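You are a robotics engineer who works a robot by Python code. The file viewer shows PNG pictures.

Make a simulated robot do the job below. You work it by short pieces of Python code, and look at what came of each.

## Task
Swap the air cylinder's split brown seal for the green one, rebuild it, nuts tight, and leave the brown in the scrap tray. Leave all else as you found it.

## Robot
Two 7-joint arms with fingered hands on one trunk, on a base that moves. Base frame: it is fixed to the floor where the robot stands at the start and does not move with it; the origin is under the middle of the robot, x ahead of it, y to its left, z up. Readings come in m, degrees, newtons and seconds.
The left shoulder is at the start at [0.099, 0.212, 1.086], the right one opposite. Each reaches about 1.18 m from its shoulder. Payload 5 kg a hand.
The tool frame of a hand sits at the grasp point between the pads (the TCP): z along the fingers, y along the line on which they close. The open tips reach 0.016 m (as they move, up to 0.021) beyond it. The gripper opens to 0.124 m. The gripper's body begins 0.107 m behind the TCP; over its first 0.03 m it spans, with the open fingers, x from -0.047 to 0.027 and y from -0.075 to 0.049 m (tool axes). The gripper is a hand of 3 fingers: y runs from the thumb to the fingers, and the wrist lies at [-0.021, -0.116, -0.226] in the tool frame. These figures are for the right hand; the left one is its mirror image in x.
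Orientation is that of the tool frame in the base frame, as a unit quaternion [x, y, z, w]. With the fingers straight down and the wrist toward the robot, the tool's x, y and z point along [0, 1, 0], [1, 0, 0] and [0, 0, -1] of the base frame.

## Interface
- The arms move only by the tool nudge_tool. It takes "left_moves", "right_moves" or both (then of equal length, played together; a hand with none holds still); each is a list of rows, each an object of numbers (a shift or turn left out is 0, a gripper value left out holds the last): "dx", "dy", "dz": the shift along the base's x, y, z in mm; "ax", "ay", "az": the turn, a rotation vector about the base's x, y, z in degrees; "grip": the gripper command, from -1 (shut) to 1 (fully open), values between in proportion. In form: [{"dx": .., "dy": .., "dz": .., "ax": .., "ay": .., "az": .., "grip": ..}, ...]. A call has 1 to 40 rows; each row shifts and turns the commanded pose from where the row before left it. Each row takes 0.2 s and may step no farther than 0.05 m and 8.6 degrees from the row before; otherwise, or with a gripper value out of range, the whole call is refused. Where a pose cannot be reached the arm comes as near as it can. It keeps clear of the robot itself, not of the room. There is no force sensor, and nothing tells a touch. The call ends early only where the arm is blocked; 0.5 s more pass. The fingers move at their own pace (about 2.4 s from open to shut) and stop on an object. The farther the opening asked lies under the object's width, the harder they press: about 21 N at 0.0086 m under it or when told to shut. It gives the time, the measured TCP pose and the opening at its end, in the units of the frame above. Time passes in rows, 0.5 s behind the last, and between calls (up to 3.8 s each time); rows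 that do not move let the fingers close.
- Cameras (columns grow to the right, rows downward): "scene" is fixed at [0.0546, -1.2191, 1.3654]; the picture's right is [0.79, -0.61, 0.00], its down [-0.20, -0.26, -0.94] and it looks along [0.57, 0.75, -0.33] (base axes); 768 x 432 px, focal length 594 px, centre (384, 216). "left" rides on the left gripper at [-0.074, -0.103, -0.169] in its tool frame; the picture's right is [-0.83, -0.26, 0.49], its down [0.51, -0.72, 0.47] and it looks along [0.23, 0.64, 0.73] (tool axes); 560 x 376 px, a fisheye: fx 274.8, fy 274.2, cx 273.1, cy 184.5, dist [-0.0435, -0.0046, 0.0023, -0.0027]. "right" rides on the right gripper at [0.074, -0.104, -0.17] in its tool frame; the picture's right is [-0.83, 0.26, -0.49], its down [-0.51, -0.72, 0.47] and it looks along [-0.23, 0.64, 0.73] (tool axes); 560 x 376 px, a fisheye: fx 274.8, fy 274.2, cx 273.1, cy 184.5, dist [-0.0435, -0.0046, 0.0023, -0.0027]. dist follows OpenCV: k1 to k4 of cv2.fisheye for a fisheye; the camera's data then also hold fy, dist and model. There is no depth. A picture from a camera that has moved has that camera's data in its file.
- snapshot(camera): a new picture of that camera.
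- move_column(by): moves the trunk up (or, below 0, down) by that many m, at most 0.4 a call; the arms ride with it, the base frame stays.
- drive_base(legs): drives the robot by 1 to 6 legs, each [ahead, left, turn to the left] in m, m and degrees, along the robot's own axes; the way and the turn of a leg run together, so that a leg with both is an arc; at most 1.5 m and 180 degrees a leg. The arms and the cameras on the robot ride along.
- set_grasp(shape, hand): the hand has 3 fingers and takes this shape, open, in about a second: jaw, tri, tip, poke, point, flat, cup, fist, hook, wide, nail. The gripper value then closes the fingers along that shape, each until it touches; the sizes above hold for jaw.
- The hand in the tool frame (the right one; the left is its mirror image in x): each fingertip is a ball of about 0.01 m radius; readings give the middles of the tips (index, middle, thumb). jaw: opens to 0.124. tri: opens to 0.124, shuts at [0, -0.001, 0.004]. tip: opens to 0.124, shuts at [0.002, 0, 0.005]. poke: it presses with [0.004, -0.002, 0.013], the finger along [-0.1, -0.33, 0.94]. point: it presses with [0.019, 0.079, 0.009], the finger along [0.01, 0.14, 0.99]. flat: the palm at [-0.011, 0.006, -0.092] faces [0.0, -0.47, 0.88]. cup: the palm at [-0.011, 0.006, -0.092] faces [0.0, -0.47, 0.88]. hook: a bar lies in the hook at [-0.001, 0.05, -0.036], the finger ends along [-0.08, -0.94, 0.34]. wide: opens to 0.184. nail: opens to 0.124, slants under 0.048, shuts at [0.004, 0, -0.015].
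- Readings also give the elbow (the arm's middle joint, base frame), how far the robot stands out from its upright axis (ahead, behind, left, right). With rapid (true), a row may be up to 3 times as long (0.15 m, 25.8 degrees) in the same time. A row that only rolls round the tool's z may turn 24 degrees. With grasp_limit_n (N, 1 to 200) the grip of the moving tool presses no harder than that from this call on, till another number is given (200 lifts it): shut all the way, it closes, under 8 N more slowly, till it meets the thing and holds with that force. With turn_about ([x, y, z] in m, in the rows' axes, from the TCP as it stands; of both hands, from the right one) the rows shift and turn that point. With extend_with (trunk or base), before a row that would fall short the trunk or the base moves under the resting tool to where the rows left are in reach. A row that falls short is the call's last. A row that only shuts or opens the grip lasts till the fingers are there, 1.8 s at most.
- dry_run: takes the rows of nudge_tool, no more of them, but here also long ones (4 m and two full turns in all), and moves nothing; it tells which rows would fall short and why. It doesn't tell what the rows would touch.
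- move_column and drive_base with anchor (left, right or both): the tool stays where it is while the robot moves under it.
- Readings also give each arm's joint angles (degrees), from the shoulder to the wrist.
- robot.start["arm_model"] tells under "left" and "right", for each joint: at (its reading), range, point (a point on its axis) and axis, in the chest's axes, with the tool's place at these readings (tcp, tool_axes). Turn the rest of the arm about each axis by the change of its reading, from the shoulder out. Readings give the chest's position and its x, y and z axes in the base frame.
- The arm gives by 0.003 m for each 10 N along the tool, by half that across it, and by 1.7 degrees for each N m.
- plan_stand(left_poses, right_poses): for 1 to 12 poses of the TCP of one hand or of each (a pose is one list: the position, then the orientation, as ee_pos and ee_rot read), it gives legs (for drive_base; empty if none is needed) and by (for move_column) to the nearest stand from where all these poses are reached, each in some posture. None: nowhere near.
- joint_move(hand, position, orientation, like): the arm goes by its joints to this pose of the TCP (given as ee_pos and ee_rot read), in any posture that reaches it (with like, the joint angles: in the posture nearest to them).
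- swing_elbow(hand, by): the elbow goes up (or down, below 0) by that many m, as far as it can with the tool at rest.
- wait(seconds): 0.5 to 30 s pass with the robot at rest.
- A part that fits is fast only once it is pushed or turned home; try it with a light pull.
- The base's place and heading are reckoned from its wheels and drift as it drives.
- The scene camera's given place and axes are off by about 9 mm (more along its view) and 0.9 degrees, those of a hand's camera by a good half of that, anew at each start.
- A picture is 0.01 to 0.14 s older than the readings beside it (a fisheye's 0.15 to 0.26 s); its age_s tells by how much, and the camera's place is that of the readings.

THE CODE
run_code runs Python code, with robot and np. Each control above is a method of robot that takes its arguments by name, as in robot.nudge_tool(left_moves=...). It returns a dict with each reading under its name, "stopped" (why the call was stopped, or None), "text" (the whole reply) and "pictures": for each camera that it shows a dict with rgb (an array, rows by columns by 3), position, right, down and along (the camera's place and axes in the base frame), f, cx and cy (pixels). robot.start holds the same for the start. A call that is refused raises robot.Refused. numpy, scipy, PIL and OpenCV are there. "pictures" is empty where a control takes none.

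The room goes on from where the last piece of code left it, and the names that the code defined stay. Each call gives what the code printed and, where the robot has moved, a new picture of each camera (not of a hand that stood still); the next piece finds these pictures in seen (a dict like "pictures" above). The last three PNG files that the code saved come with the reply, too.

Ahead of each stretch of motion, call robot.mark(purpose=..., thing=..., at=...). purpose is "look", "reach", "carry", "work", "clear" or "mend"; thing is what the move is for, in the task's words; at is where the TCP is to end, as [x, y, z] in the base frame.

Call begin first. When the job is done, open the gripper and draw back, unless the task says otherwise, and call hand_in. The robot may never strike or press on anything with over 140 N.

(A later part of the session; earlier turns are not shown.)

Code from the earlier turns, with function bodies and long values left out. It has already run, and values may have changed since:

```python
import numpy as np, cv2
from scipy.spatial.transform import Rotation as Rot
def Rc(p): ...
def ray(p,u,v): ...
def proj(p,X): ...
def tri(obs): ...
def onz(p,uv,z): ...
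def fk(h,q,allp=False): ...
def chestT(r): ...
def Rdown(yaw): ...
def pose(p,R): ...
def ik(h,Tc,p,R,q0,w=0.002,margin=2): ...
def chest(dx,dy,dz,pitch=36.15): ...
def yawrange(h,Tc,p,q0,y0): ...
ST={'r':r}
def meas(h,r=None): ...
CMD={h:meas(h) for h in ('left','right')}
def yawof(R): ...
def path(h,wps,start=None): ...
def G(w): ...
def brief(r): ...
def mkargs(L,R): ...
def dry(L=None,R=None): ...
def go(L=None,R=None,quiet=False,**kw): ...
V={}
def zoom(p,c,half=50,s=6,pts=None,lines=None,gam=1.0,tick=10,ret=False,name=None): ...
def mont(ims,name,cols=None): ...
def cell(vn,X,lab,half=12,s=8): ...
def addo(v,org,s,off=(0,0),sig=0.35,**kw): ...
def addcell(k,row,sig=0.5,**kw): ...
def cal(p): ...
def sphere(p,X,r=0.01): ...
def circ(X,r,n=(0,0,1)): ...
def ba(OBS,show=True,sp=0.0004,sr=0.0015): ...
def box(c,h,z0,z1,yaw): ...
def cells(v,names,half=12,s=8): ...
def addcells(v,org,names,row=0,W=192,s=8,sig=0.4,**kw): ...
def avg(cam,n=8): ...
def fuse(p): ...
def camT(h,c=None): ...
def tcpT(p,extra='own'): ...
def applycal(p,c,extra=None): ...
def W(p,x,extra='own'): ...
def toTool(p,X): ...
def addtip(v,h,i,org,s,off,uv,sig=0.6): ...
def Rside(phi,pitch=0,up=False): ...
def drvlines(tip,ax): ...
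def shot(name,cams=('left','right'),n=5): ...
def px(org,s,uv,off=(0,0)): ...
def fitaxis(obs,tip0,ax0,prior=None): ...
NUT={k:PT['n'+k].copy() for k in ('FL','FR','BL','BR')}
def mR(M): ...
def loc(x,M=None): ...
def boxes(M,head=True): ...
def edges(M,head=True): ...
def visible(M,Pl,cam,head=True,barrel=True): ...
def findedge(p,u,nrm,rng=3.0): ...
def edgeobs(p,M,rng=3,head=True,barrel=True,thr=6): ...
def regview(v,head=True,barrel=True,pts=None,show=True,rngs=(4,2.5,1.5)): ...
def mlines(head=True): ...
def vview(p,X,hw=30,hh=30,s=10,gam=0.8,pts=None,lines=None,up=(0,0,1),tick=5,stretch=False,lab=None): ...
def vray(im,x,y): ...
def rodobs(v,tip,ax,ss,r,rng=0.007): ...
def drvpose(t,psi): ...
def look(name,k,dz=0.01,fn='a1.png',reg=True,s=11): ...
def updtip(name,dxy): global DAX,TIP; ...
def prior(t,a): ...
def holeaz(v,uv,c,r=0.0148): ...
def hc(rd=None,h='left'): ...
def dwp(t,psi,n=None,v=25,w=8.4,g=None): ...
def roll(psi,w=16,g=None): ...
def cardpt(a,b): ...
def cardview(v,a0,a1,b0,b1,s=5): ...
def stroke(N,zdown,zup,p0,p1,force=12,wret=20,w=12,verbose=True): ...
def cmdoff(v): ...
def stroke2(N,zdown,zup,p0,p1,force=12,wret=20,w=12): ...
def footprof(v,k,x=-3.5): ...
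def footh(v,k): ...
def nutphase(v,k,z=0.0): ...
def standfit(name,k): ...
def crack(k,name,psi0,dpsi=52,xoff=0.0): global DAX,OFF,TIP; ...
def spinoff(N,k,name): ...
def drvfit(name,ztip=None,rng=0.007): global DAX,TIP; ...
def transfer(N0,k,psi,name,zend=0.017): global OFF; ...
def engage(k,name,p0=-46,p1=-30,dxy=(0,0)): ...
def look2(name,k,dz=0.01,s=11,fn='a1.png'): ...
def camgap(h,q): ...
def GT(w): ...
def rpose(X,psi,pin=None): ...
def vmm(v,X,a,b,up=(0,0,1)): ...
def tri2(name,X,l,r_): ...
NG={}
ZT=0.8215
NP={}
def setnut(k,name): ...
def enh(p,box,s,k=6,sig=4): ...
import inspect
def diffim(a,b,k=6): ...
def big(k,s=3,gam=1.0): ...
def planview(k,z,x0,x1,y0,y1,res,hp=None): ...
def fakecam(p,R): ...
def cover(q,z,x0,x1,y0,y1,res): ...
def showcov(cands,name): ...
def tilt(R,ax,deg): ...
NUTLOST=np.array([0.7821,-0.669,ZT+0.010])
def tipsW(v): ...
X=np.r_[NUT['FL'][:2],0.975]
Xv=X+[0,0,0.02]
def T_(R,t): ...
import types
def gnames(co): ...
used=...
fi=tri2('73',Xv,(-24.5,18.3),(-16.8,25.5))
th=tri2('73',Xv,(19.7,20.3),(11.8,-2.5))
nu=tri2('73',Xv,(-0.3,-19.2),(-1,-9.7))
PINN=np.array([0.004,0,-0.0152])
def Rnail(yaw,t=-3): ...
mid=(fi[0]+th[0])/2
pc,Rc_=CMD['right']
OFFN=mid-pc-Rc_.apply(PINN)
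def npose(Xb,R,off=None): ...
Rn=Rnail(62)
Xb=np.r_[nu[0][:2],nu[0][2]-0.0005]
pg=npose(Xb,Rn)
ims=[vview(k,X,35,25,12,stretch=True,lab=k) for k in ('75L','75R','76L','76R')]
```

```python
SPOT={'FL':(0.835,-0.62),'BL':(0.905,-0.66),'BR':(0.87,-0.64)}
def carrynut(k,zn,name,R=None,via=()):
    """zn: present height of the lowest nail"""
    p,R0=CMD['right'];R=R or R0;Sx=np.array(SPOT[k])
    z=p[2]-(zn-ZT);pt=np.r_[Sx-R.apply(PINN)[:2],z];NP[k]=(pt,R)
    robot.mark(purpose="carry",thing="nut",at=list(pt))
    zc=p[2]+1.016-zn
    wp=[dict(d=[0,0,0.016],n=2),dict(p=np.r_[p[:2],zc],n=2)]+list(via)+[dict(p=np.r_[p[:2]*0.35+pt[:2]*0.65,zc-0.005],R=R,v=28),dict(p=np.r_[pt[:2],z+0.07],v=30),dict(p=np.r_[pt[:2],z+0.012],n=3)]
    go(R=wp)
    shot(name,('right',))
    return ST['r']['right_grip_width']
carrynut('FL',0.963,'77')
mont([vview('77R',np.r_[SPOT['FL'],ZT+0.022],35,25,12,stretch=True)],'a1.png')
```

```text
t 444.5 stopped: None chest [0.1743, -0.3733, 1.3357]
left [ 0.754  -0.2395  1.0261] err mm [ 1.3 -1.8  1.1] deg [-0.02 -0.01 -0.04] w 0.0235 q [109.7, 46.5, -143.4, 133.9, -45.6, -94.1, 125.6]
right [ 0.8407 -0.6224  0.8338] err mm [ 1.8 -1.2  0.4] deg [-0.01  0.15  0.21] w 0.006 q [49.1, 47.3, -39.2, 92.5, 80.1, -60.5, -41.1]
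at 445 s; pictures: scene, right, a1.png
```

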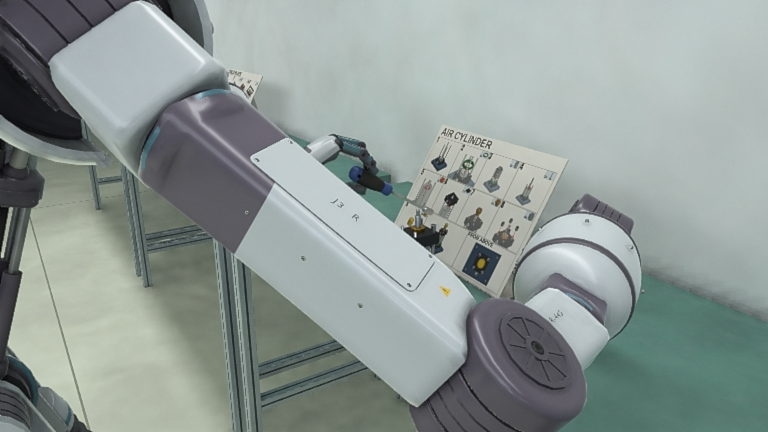

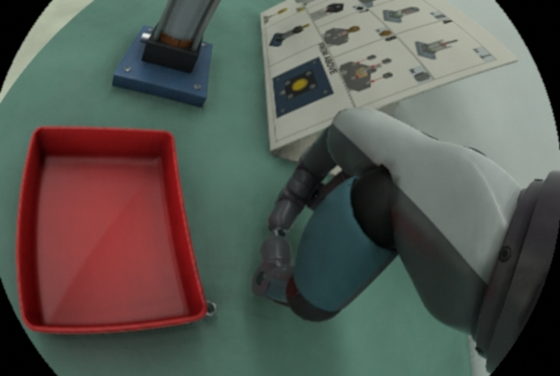

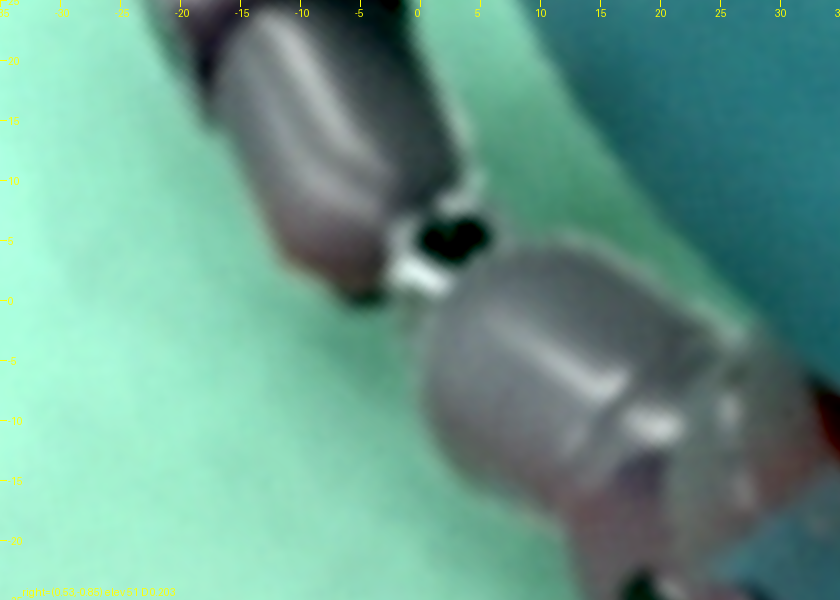

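```python
def dropnut(k,name,dz=-0.001):
    pt,R=NP[k];pt=pt+[0,0,dz];NP[k]=(pt,R)
    go(R=[dict(p=pt+[0,0,0.004],n=1),dict(p=pt,n=2),dict(n=1)])
    go(R=[dict(n=1,g=GT(0.022))])
    shot(name+'a',('right',))
    robot.mark(purpose="clear",thing="nut",at=list(pt+[0,0,0.03]))
    go(R=[dict(d=[0,0,0.03],n=2)],quiet=True)
    shot(name+'b',('right',))
    return [vview(name+s+'R',np.r_[SPOT[k],ZT+0.01],30,25,12,stretch=True,lab=name+s) for s in 'ab']
ims=dropnut('FL','78')
ims.append(vview('78aR',NUTLOST,30,25,12,stretch=True))
ims.append(vview('78bR',NUTLOST,30,25,12,stretch=True))
mont(ims,'a1.png',2)
```

```text
t 445.6 stopped: None chest [0.1744, -0.3732, 1.3357]
left [ 0.7539 -0.2394  1.0259] err mm [ 1.2 -1.7  0.9] deg [-0.02 -0.01 -0.04] w 0.0235 q [109.7, 46.5, -143.4, 133.9, -45.6, -94.1, 125.6]
right [ 0.8414 -0.6226  0.819 ] err mm [ 2.5 -1.4 -1.4] deg [-0.15  0.07  0.21] w 0.006 q [48.4, 46.8, -39.4, 91.6, 79.7, -59.7, -42.1]
t 447.2 stopped: None chest [0.1743, -0.3732, 1.3357]
left [ 0.7539 -0.2394  1.0259] err mm [ 1.2 -1.7  0.9] deg [-0.02 -0.01 -0.04] w 0.0247 q [109.7, 46.5, -143.4, 133.9, -45.6, -94.1, 125.6]
right [ 0.8415 -0.6226  0.8192] err mm [ 2.6 -1.4 -1.2] deg [-0.15  0.07  0.21] w 0.0219 q [48.4, 46.8, -39.4, 91.6, 79.7, -59.7, -42.1]
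at 448 s; pictures: scene, right, a1.png
```

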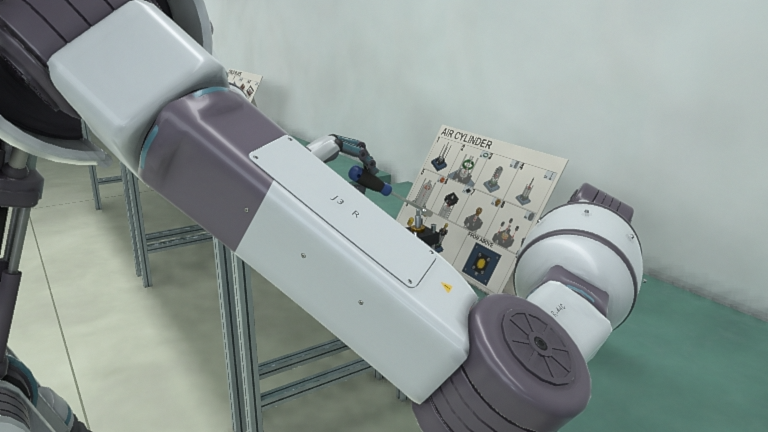

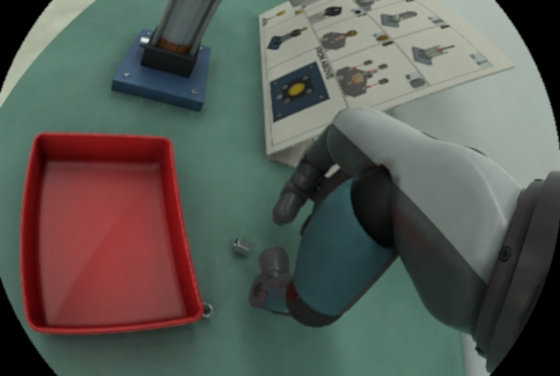

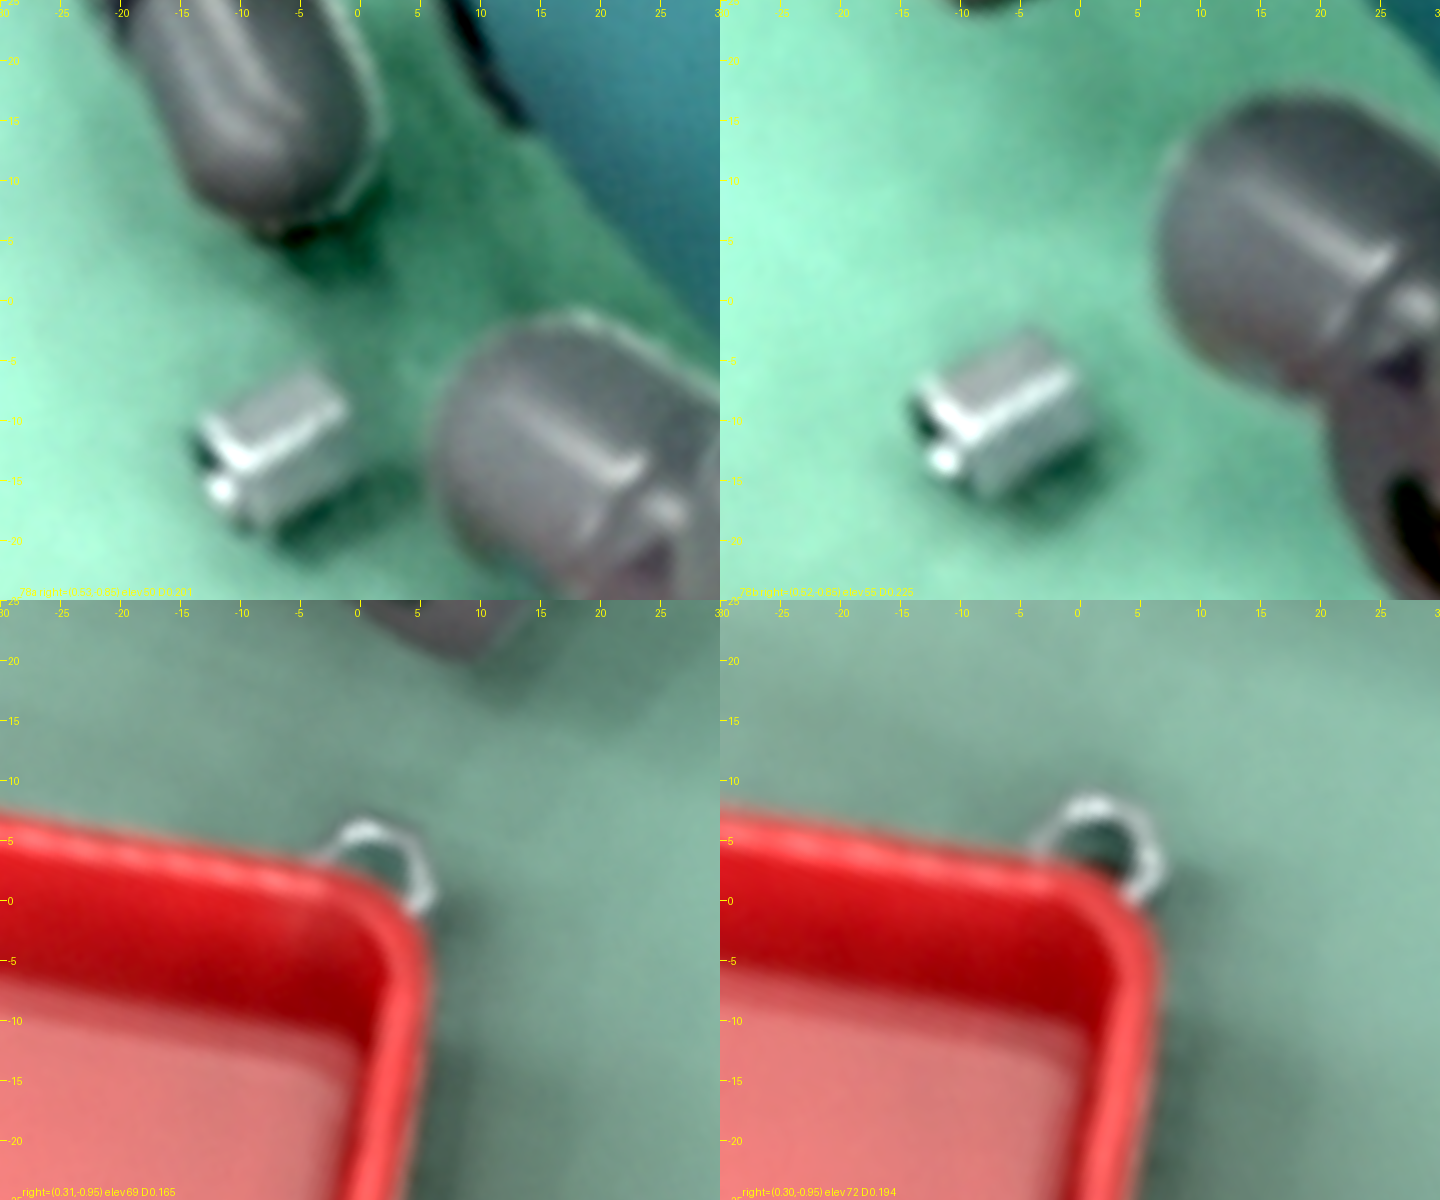

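```python
shot('79',('left',))
print(ST['r']['left_grip_width'],ST['r']['left_fingertips'])
mont([zoom(V[k],(290,250),(70,55),6) for k in ('71L','79L')],'a1.png')
Rb=Rnail(-42,-6);pb=npose(np.r_[NUT['BL'][:2],0.9759+0.02],Rb)
wp=[dict(p=[0.82,-0.58,0.98],R=Rnail(40,-4),v=40),dict(p=[0.78,-0.42,1.035],R=Rnail(-30,-6),w=8.5),dict(p=pb+[0,0,0.03],R=Rb),dict(p=pb,n=2)]
dry(R=wp)
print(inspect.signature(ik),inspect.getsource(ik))
```

```text
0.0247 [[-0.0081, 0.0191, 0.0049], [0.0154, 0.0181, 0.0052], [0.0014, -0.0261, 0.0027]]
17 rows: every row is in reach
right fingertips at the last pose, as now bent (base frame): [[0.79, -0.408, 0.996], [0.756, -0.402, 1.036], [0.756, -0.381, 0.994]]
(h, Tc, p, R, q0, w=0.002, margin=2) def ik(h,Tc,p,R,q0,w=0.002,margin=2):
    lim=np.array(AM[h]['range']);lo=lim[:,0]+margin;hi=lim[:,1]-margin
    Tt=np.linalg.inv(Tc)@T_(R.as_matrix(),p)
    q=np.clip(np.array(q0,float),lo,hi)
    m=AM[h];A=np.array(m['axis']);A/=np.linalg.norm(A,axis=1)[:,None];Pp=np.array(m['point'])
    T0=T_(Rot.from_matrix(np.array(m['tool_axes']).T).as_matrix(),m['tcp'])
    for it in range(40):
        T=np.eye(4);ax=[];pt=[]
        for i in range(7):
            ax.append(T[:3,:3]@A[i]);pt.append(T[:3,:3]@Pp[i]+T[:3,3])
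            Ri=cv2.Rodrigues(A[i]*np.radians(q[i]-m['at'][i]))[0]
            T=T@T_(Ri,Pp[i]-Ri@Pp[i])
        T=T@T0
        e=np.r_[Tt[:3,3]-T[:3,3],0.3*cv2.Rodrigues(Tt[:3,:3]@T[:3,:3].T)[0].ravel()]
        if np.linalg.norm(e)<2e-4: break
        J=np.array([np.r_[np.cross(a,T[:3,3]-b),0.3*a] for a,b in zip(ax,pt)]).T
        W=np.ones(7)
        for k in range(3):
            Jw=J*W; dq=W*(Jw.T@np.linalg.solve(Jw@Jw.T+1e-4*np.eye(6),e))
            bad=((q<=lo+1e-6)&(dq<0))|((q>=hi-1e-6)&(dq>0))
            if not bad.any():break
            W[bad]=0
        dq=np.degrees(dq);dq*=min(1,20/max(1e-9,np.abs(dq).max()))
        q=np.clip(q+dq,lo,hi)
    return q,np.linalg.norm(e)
at 448 s; pictures: scene, a1.png
```

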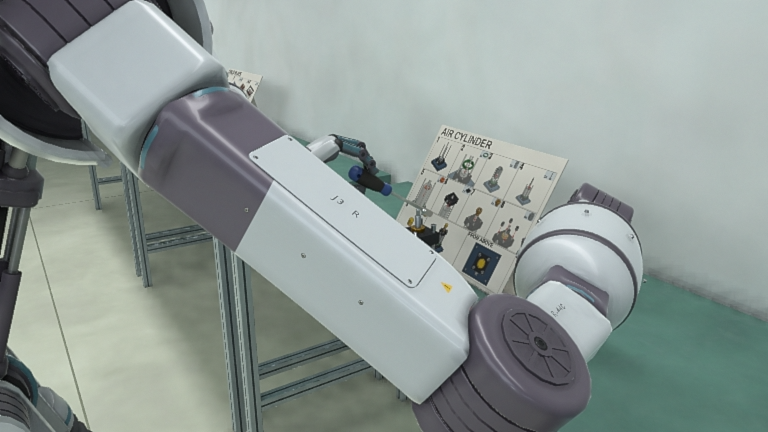

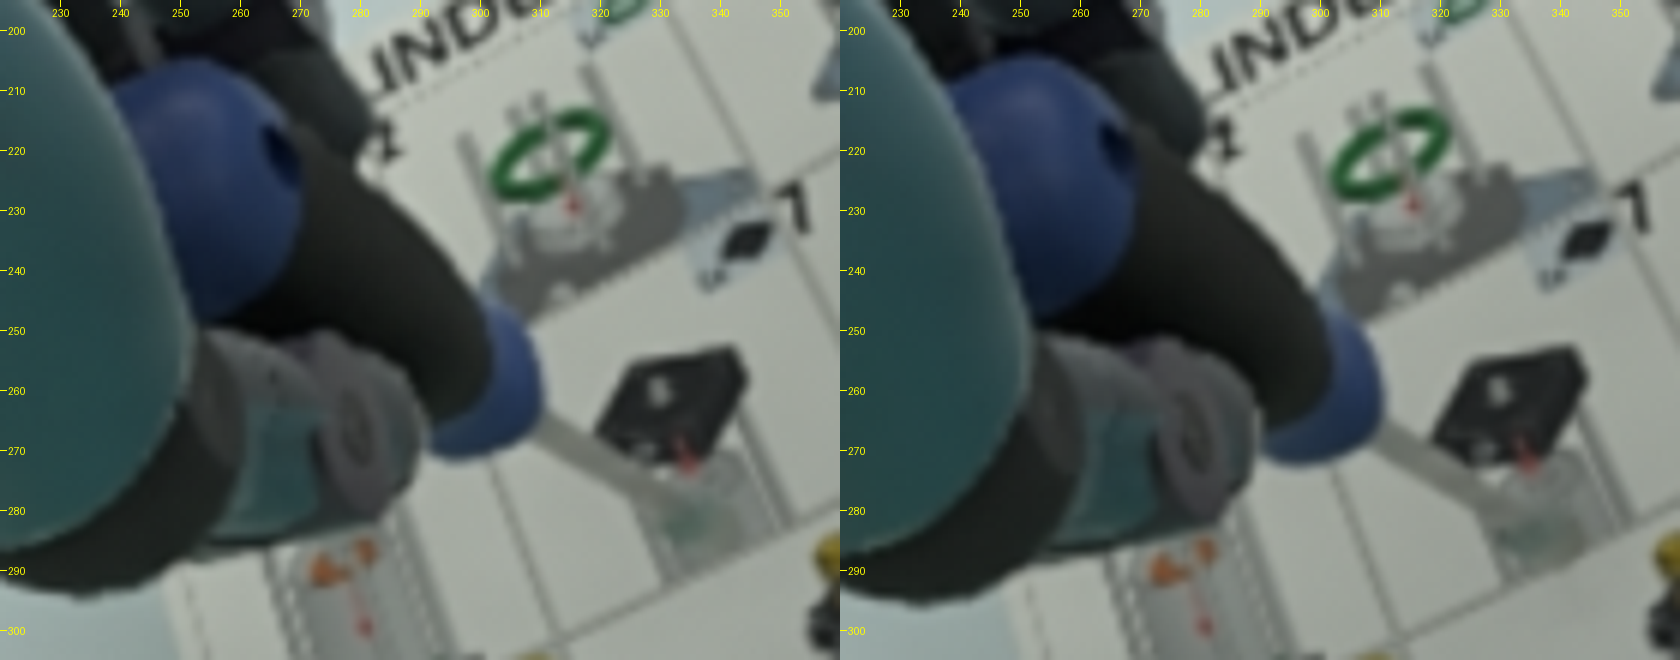

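```python
def fingerpix(v,which=None):
    pass
# open ball centres in the right tool frame (from view 73)
BALL=[toTool(V['73R'],fi[0]),toTool(V['73R'],th[0])];print(BALL)
Rb=Rnail(57,-6);Xn=np.r_[NUT['BR'][:2],0.9759]
pg=npose(Xn+[0,0,0.0015],Rb,np.array([0.0012,0.0015,-0.0005]))
robot.mark(purpose="reach",thing="nut",at=list(pg))
go(R=[dict(p=[0.815,-0.56,0.96],v=42),dict(p=pg+[0.003,-0.012,0.04],R=Rb,v=35),dict(p=pg+[0,0,0.015],n=2),dict(p=pg+[0,0,0.005],n=2),dict(n=1)])
shot('80');regview('80L');regview('80R')
def nutview(name,Xn,hw=35,hh=25):
    b=[W(V[name+'R'],x) for x in BALL];m=(b[0]+b[1])/2
    print('ballmid',m,'dz',b[0][2]-b[1][2])
    return [vview(name+c,Xn,hw,hh,12,stretch=True,lab=name+c,pts=[Xn,m],lines=[sphere(V[name+c],x,0.0095) for x in b]) for c in 'LR']
mont(nutview('80',Xn),'a1.png')
```

```text
[array([ 0.0049,  0.0203, -0.0137]), array([ 0.0025, -0.0232, -0.0158])]
t 450.8 stopped: None chest [0.1745, -0.3734, 1.3353]
left [ 0.7539 -0.2396  1.0259] err mm [ 1.2 -1.9  0.9] deg [ 0.01 -0.05  0.08] w 0.0247 q [109.8, 46.5, -143.4, 133.9, -45.6, -94.1, 125.6]
right [ 0.773  -0.4362  0.9675] err mm [ 1.2 -0.5 -0.3] deg [0.22 0.03 0.09] w 0.0219 q [54.4, 41.4, -43.0, 116.7, 61.2, -67.0, -4.0]
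80L n 103 med|r| 0.21 E [-1.4  1.2  1.8] [-0.04  0.11 -0.07]
80R n 109 med|r| 0.21 E [1.1 4.1 1.9] [-0.09  0.01 -0.03]
ballmid [ 0.7703 -0.4327  0.9841] dz 0.0025111519233897983
at 451 s; pictures: scene, right, a1.png
```

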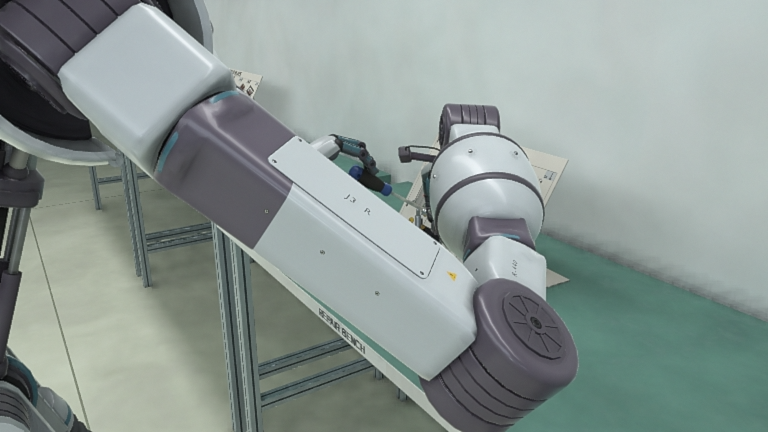

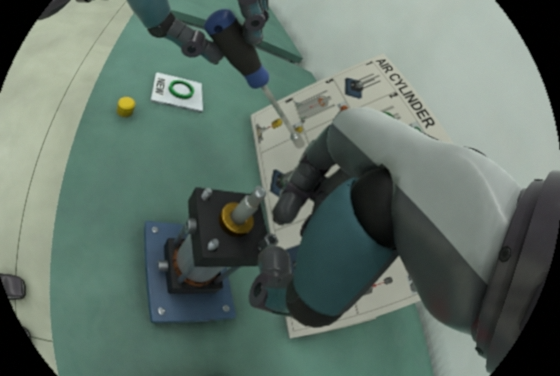

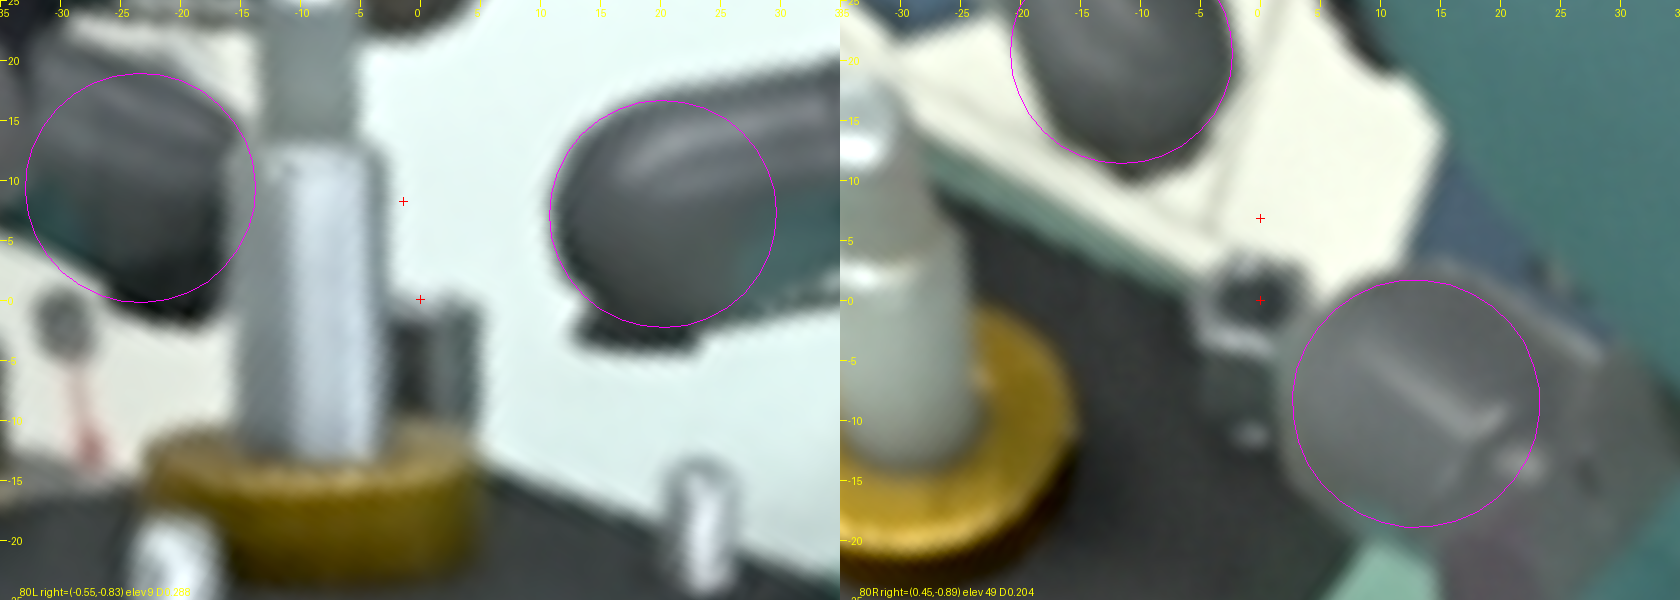

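```python
go(R=[dict(d=[-0.0016,0,-0.0072],n=2),dict(n=1)],quiet=True)
shot('81');regview('81L');regview('81R');ims=nutview('81',Xn)
NG['BR']=CMD['right']
b=[W(V['81R'],x) for x in BALL];m=(b[0]+b[1])/2
if np.linalg.norm(m[:2]-[0.7690,-0.4330])<0.0015 and abs(m[2]-0.9765)<0.0012:
    go(R=[dict(n=1,g=-1)],grasp_limit_n=5)
    robot.mark(purpose="carry",thing="nut",at=list(CMD['right'][0]+[0,0,0.003]))
    go(R=[dict(d=[0,0,0.003],n=1),dict(n=2)]);print(ST['r']['right_fingertips'])
    shot('82');regview('82L');regview('82R')
    ims+=[vview('82'+c,Xn,35,25,12,stretch=True) for c in 'LR']
mont(ims,'a1.png',2)
```

```text
81L n 100 med|r| 0.21 E [-1.5  0.9  1.5] [-0.05  0.09 -0.07]
81R n 115 med|r| 0.3 E [0.9 3.2 0.1] [-0.09  0.02  0.01]
ballmid [ 0.7679 -0.4331  0.9747] dz 0.0024997970299028838
at 452 s; pictures: scene, right, a1.png
```

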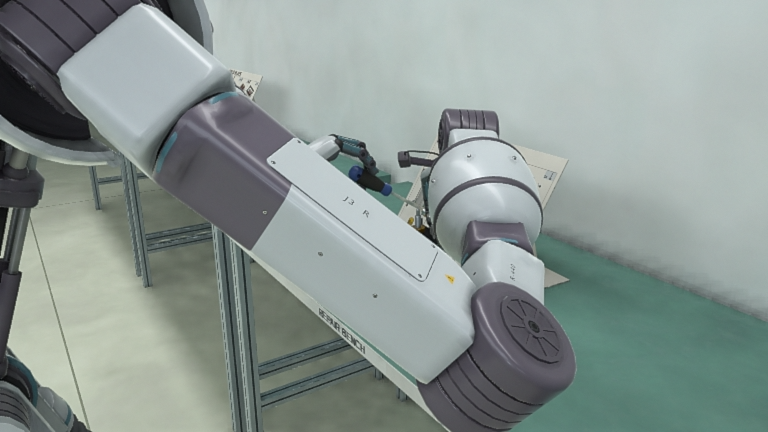

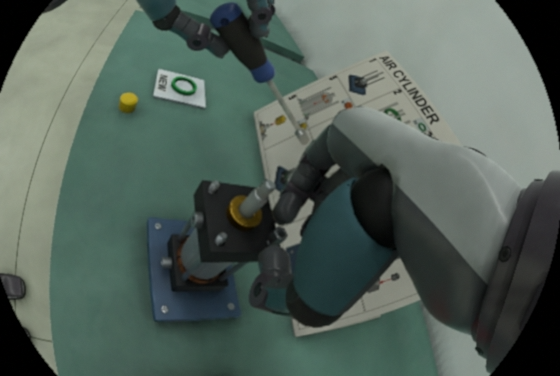

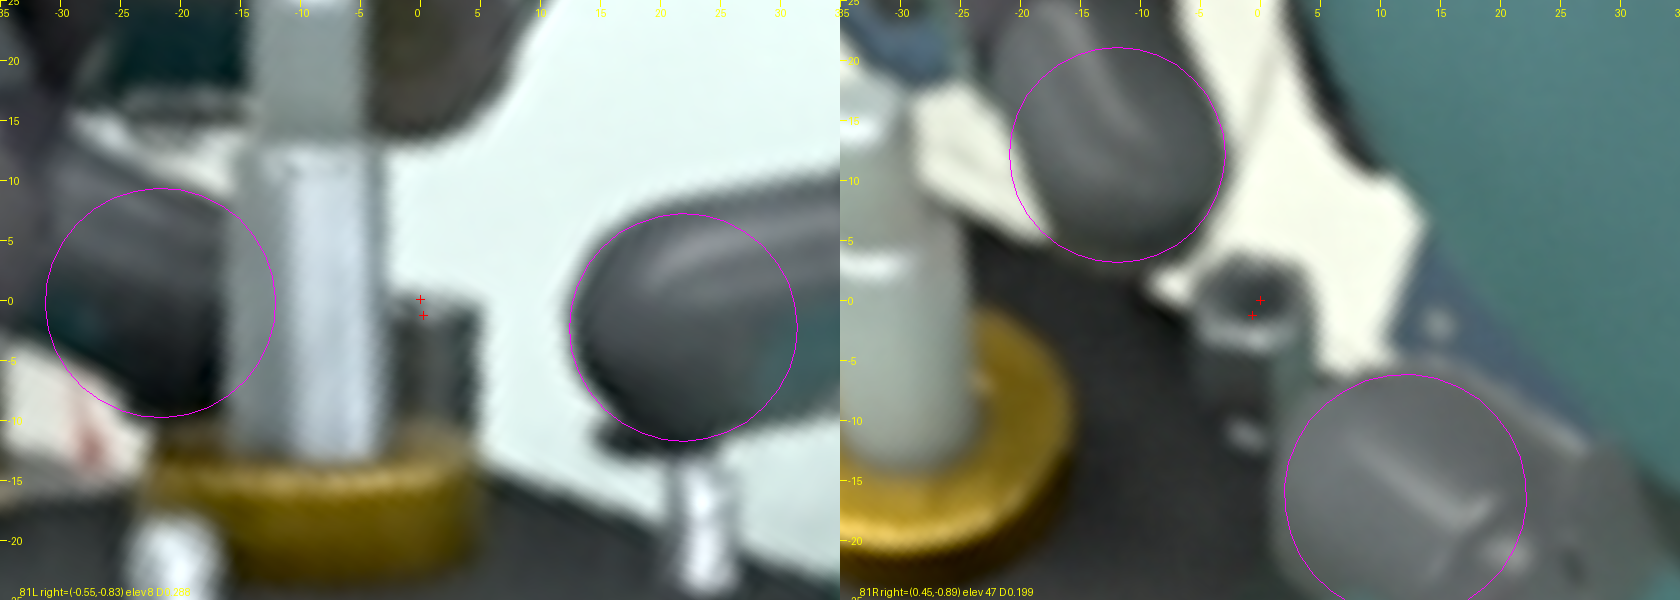

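```python
go(R=[dict(d=[0.0008,0.0003,0.0016],n=1)],quiet=True)
NG['BR']=CMD['right']
go(R=[dict(n=1,g=-1)],grasp_limit_n=5)
shot('82');regview('82L');regview('82R')
ims=nutview('82',Xn)
robot.mark(purpose="carry",thing="nut",at=list(CMD['right'][0]+[0,0,0.003]))
go(R=[dict(d=[0,0,0.003],n=1),dict(n=2)]);print(ST['r']['right_fingertips'])
shot('83');regview('83L');regview('83R')
ims+=[vview('83'+c,Xn,35,25,12,stretch=True) for c in 'LR']
mont(ims,'a1.png',2)
```

```text
t 453.7 stopped: None chest [0.1748, -0.3729, 1.3353]
left [ 0.7541 -0.2391  1.0257] err mm [ 1.4 -1.4  0.7] deg [-0.02 -0.01 -0.04] w 0.0248 q [109.8, 46.5, -143.4, 133.9, -45.6, -94.1, 125.6]
right [ 0.7723 -0.4349  0.9612] err mm [ 1.3  0.5 -1. ] deg [0.15 0.18 0.1 ] w 0.0057 q [54.0, 41.4, -43.2, 116.5, 60.8, -66.6, -4.2]
82L n 103 med|r| 0.25 E [-1.4  0.9  1.7] [-0.03  0.09 -0.07]
82R n 105 med|r| 0.26 E [ 0.6  3.4 -0.1] [-0.04  0.01  0.03]
ballmid [ 0.7693 -0.432   0.9761] dz 0.002504978312243833
t 454.9 stopped: None chest [0.1745, -0.3732, 1.3353]
left [ 0.7539 -0.2394  1.0259] err mm [ 1.2 -1.7  0.9] deg [-0.02 -0.01 -0.04] w 0.0248 q [109.8, 46.5, -143.4, 133.9, -45.6, -94.1, 125.6]
right [ 0.7738 -0.4356  0.9639] err mm [ 2.8 -0.2 -1.3] deg [0.22 0.03 0.09] w 0.0043 q [54.2, 41.3, -43.1, 116.6, 60.9, -66.8, -4.1]
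[[0.0054, 0.0111, -0.015], [-0.0132, -0.0032, -0.0675], [0.0031, -0.0157, -0.017]]
83L n 98 med|r| 0.22 E [-1.3  0.9  1.6] [-0.02  0.09 -0.06]
83R n 103 med|r| 0.24 E [-0.1  3.2 -0.3] [-0.08  0.01 -0.02]
at 455 s; pictures: scene, right, a1.png
```

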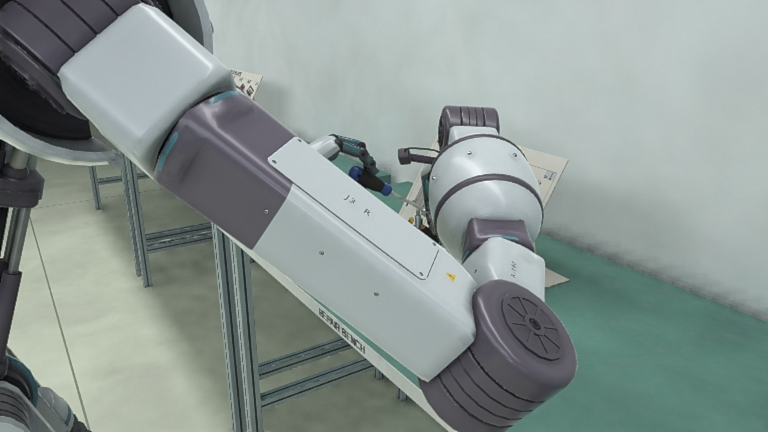

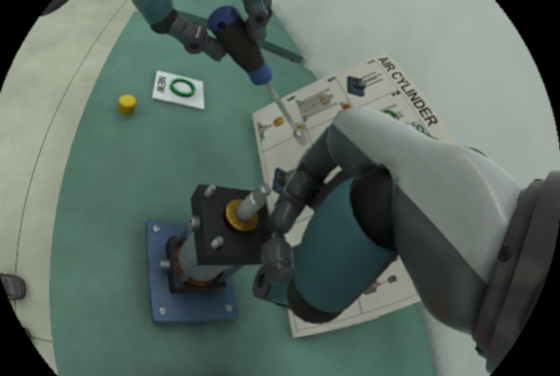

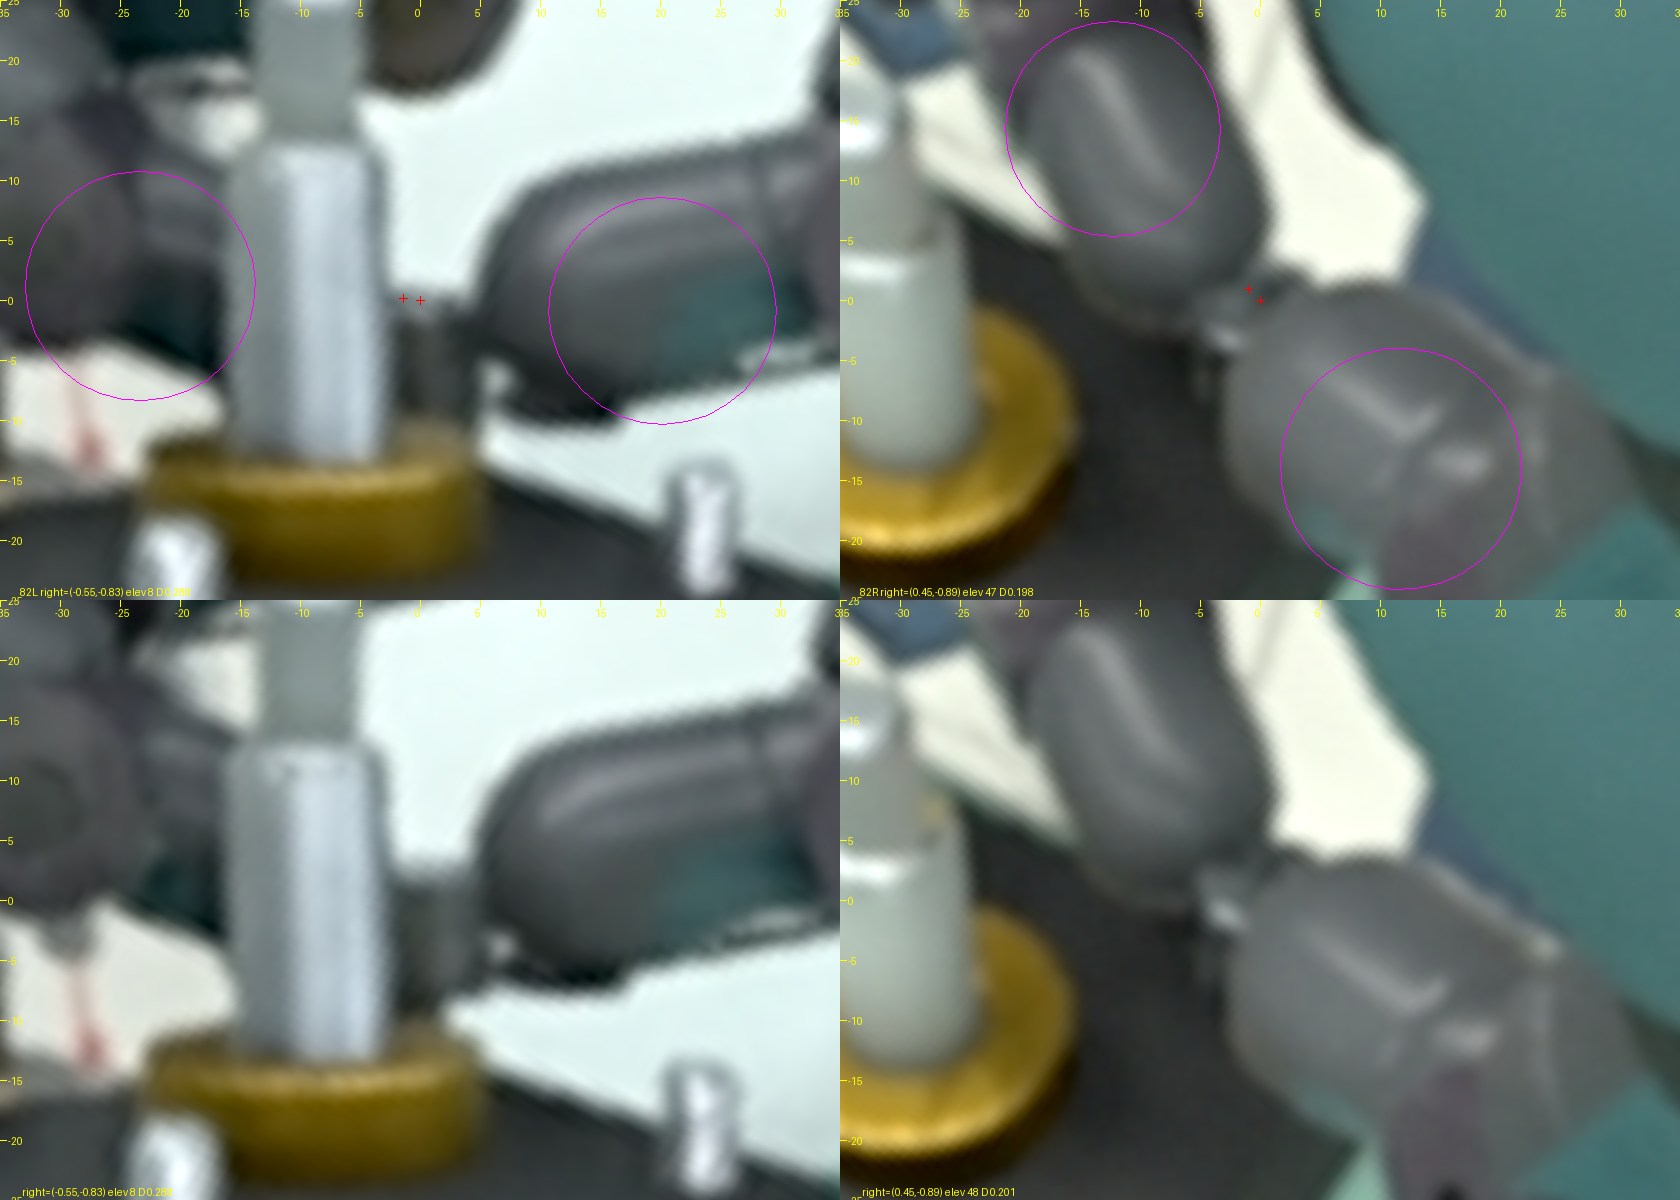

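```python
ST['r']=robot.wait(seconds=2);print(ST['r']['right_grip_width'],ST['r']['right_fingertips'])
shot('84');regview('84L');regview('84R')
mont([vview(n_+c,Xn,20,16,20,stretch=True,lab=n_+c) for n_ in('83','84') for c in 'LR'],'a1.png',2)
```

```text
0.0043 [[0.0054, 0.0111, -0.015], [-0.0136, -0.0044, -0.0644], [0.0025, -0.0161, -0.0166]]
84L n 102 med|r| 0.23 E [-1.3  0.9  1.6] [-0.04  0.09 -0.07]
84R n 98 med|r| 0.24 E [-0.1  3.3 -0.3] [-0.09  0.02 -0.02]
at 457 s; pictures: scene, a1.png
```

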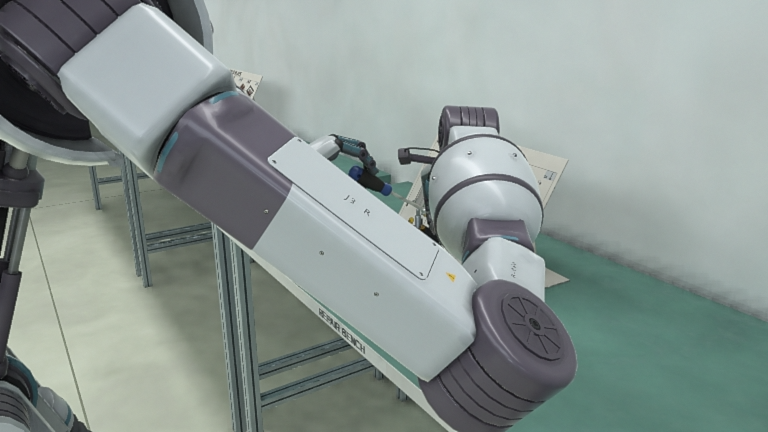

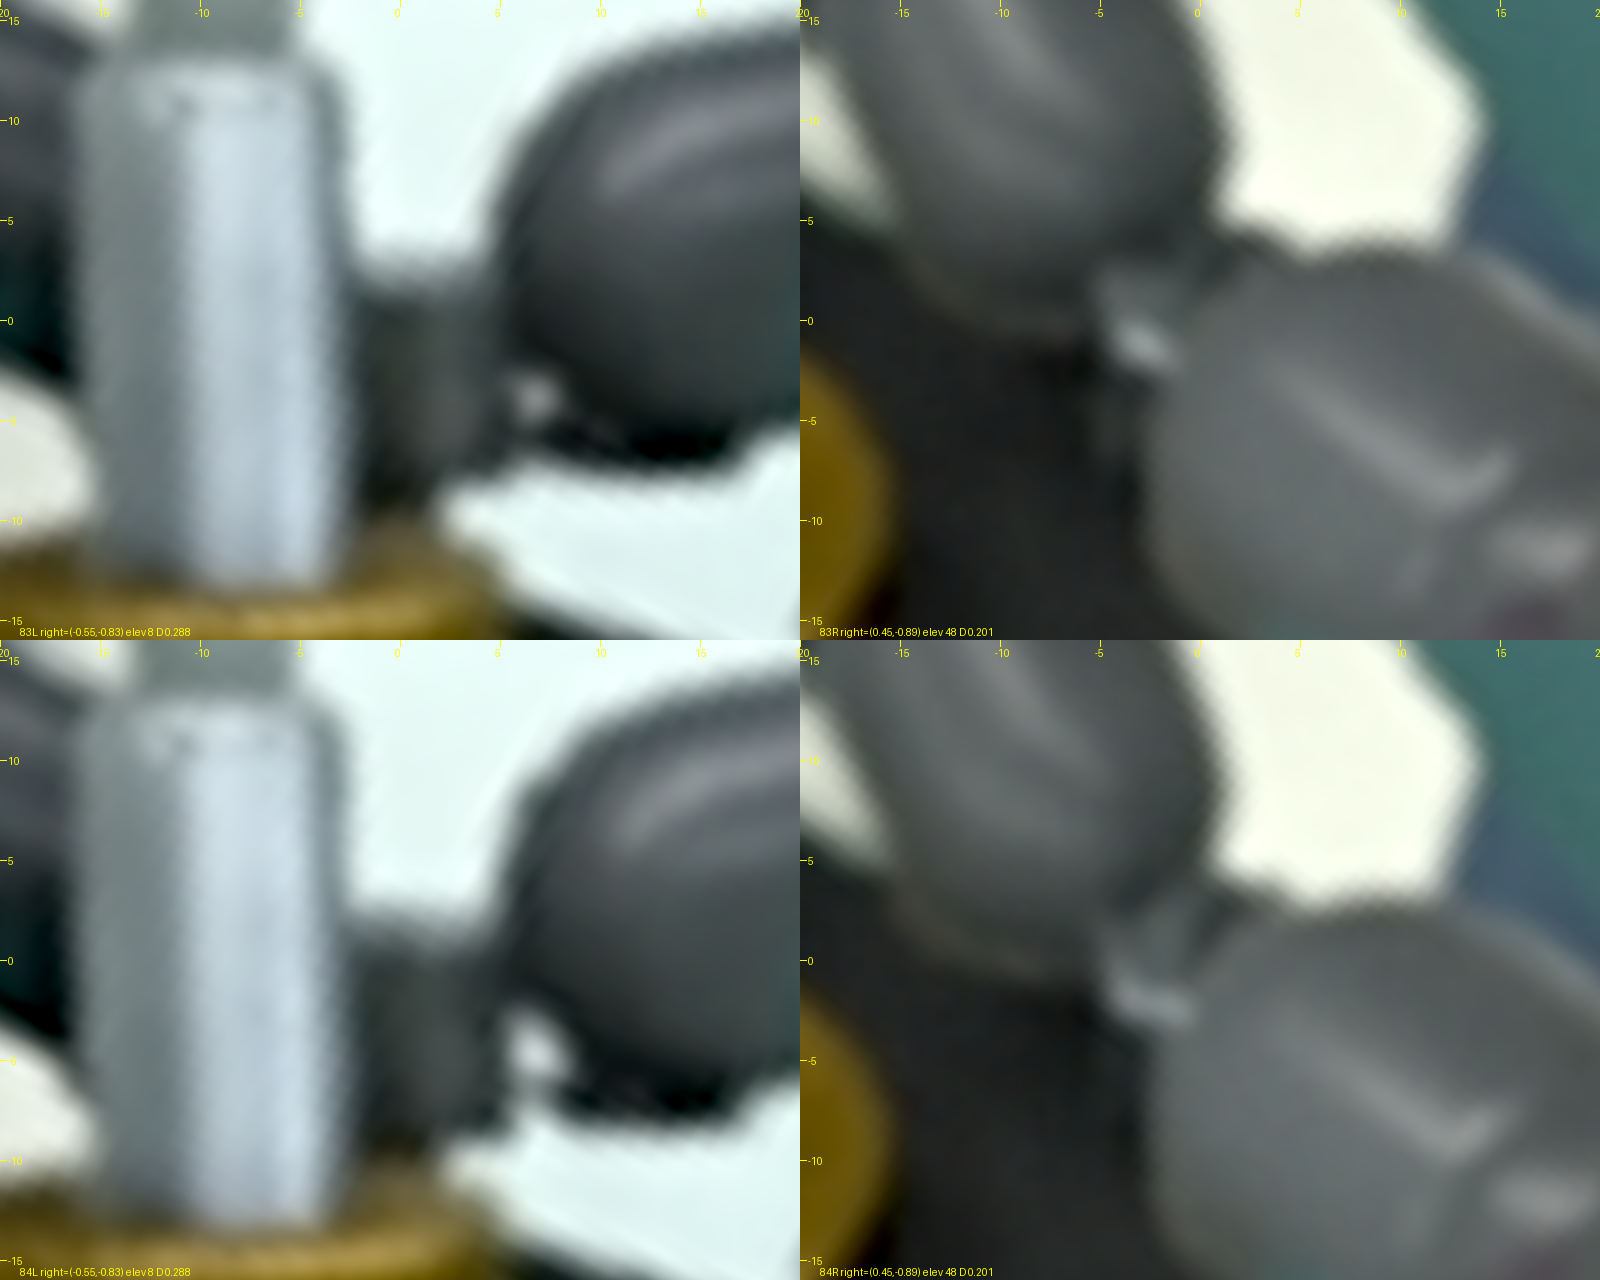

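```python
regview('78aR');print([W(V['78aR'],x) for x in BALL])
print([W(V['84R'],x) for x in BALL])
carrynut('BR',0.968,'85')
regview('85R');print([W(V['85R'],x) for x in BALL])
mont([vview('85R',np.r_[SPOT['BR'],ZT+0.022],35,25,12,stretch=True),vview('84R',Xn,35,25,12,stretch=True)],'a1.png')
```

```text
78aR n 74 med|r| 0.38 E [ 0.5  0.6 -2.1] [-0.06 -0.05 -0.01]
[array([ 0.8468, -0.6021,  0.832 ]), array([ 0.8286, -0.6417,  0.8319])]
[array([ 0.7801, -0.4132,  0.9802]), array([ 0.7585, -0.451 ,  0.9777])]
t 460.9 stopped: None chest [0.1745, -0.3731, 1.3356]
left [ 0.7541 -0.2394  1.026 ] err mm [ 1.4 -1.7  1. ] deg [-0.02 -0.01 -0.04] w 0.0215 q [109.8, 46.5, -143.4, 133.9, -45.6, -94.1, 125.6]
right [ 0.8762 -0.6426  0.8306] err mm [ 2.  -1.8 -0.1] deg [0.22 0.03 0.09] w 0.0042 q [49.0, 46.0, -36.8, 87.6, 81.2, -57.5, -42.3]
85R n 62 med|r| 0.24 E [-0.2  0.6 -0.9] [-0.01 -0.01  0.01]
[array([ 0.8824, -0.6234,  0.8451]), array([ 0.8608, -0.6612,  0.8425])]
at 461 s; pictures: scene, right, left, a1.png
```

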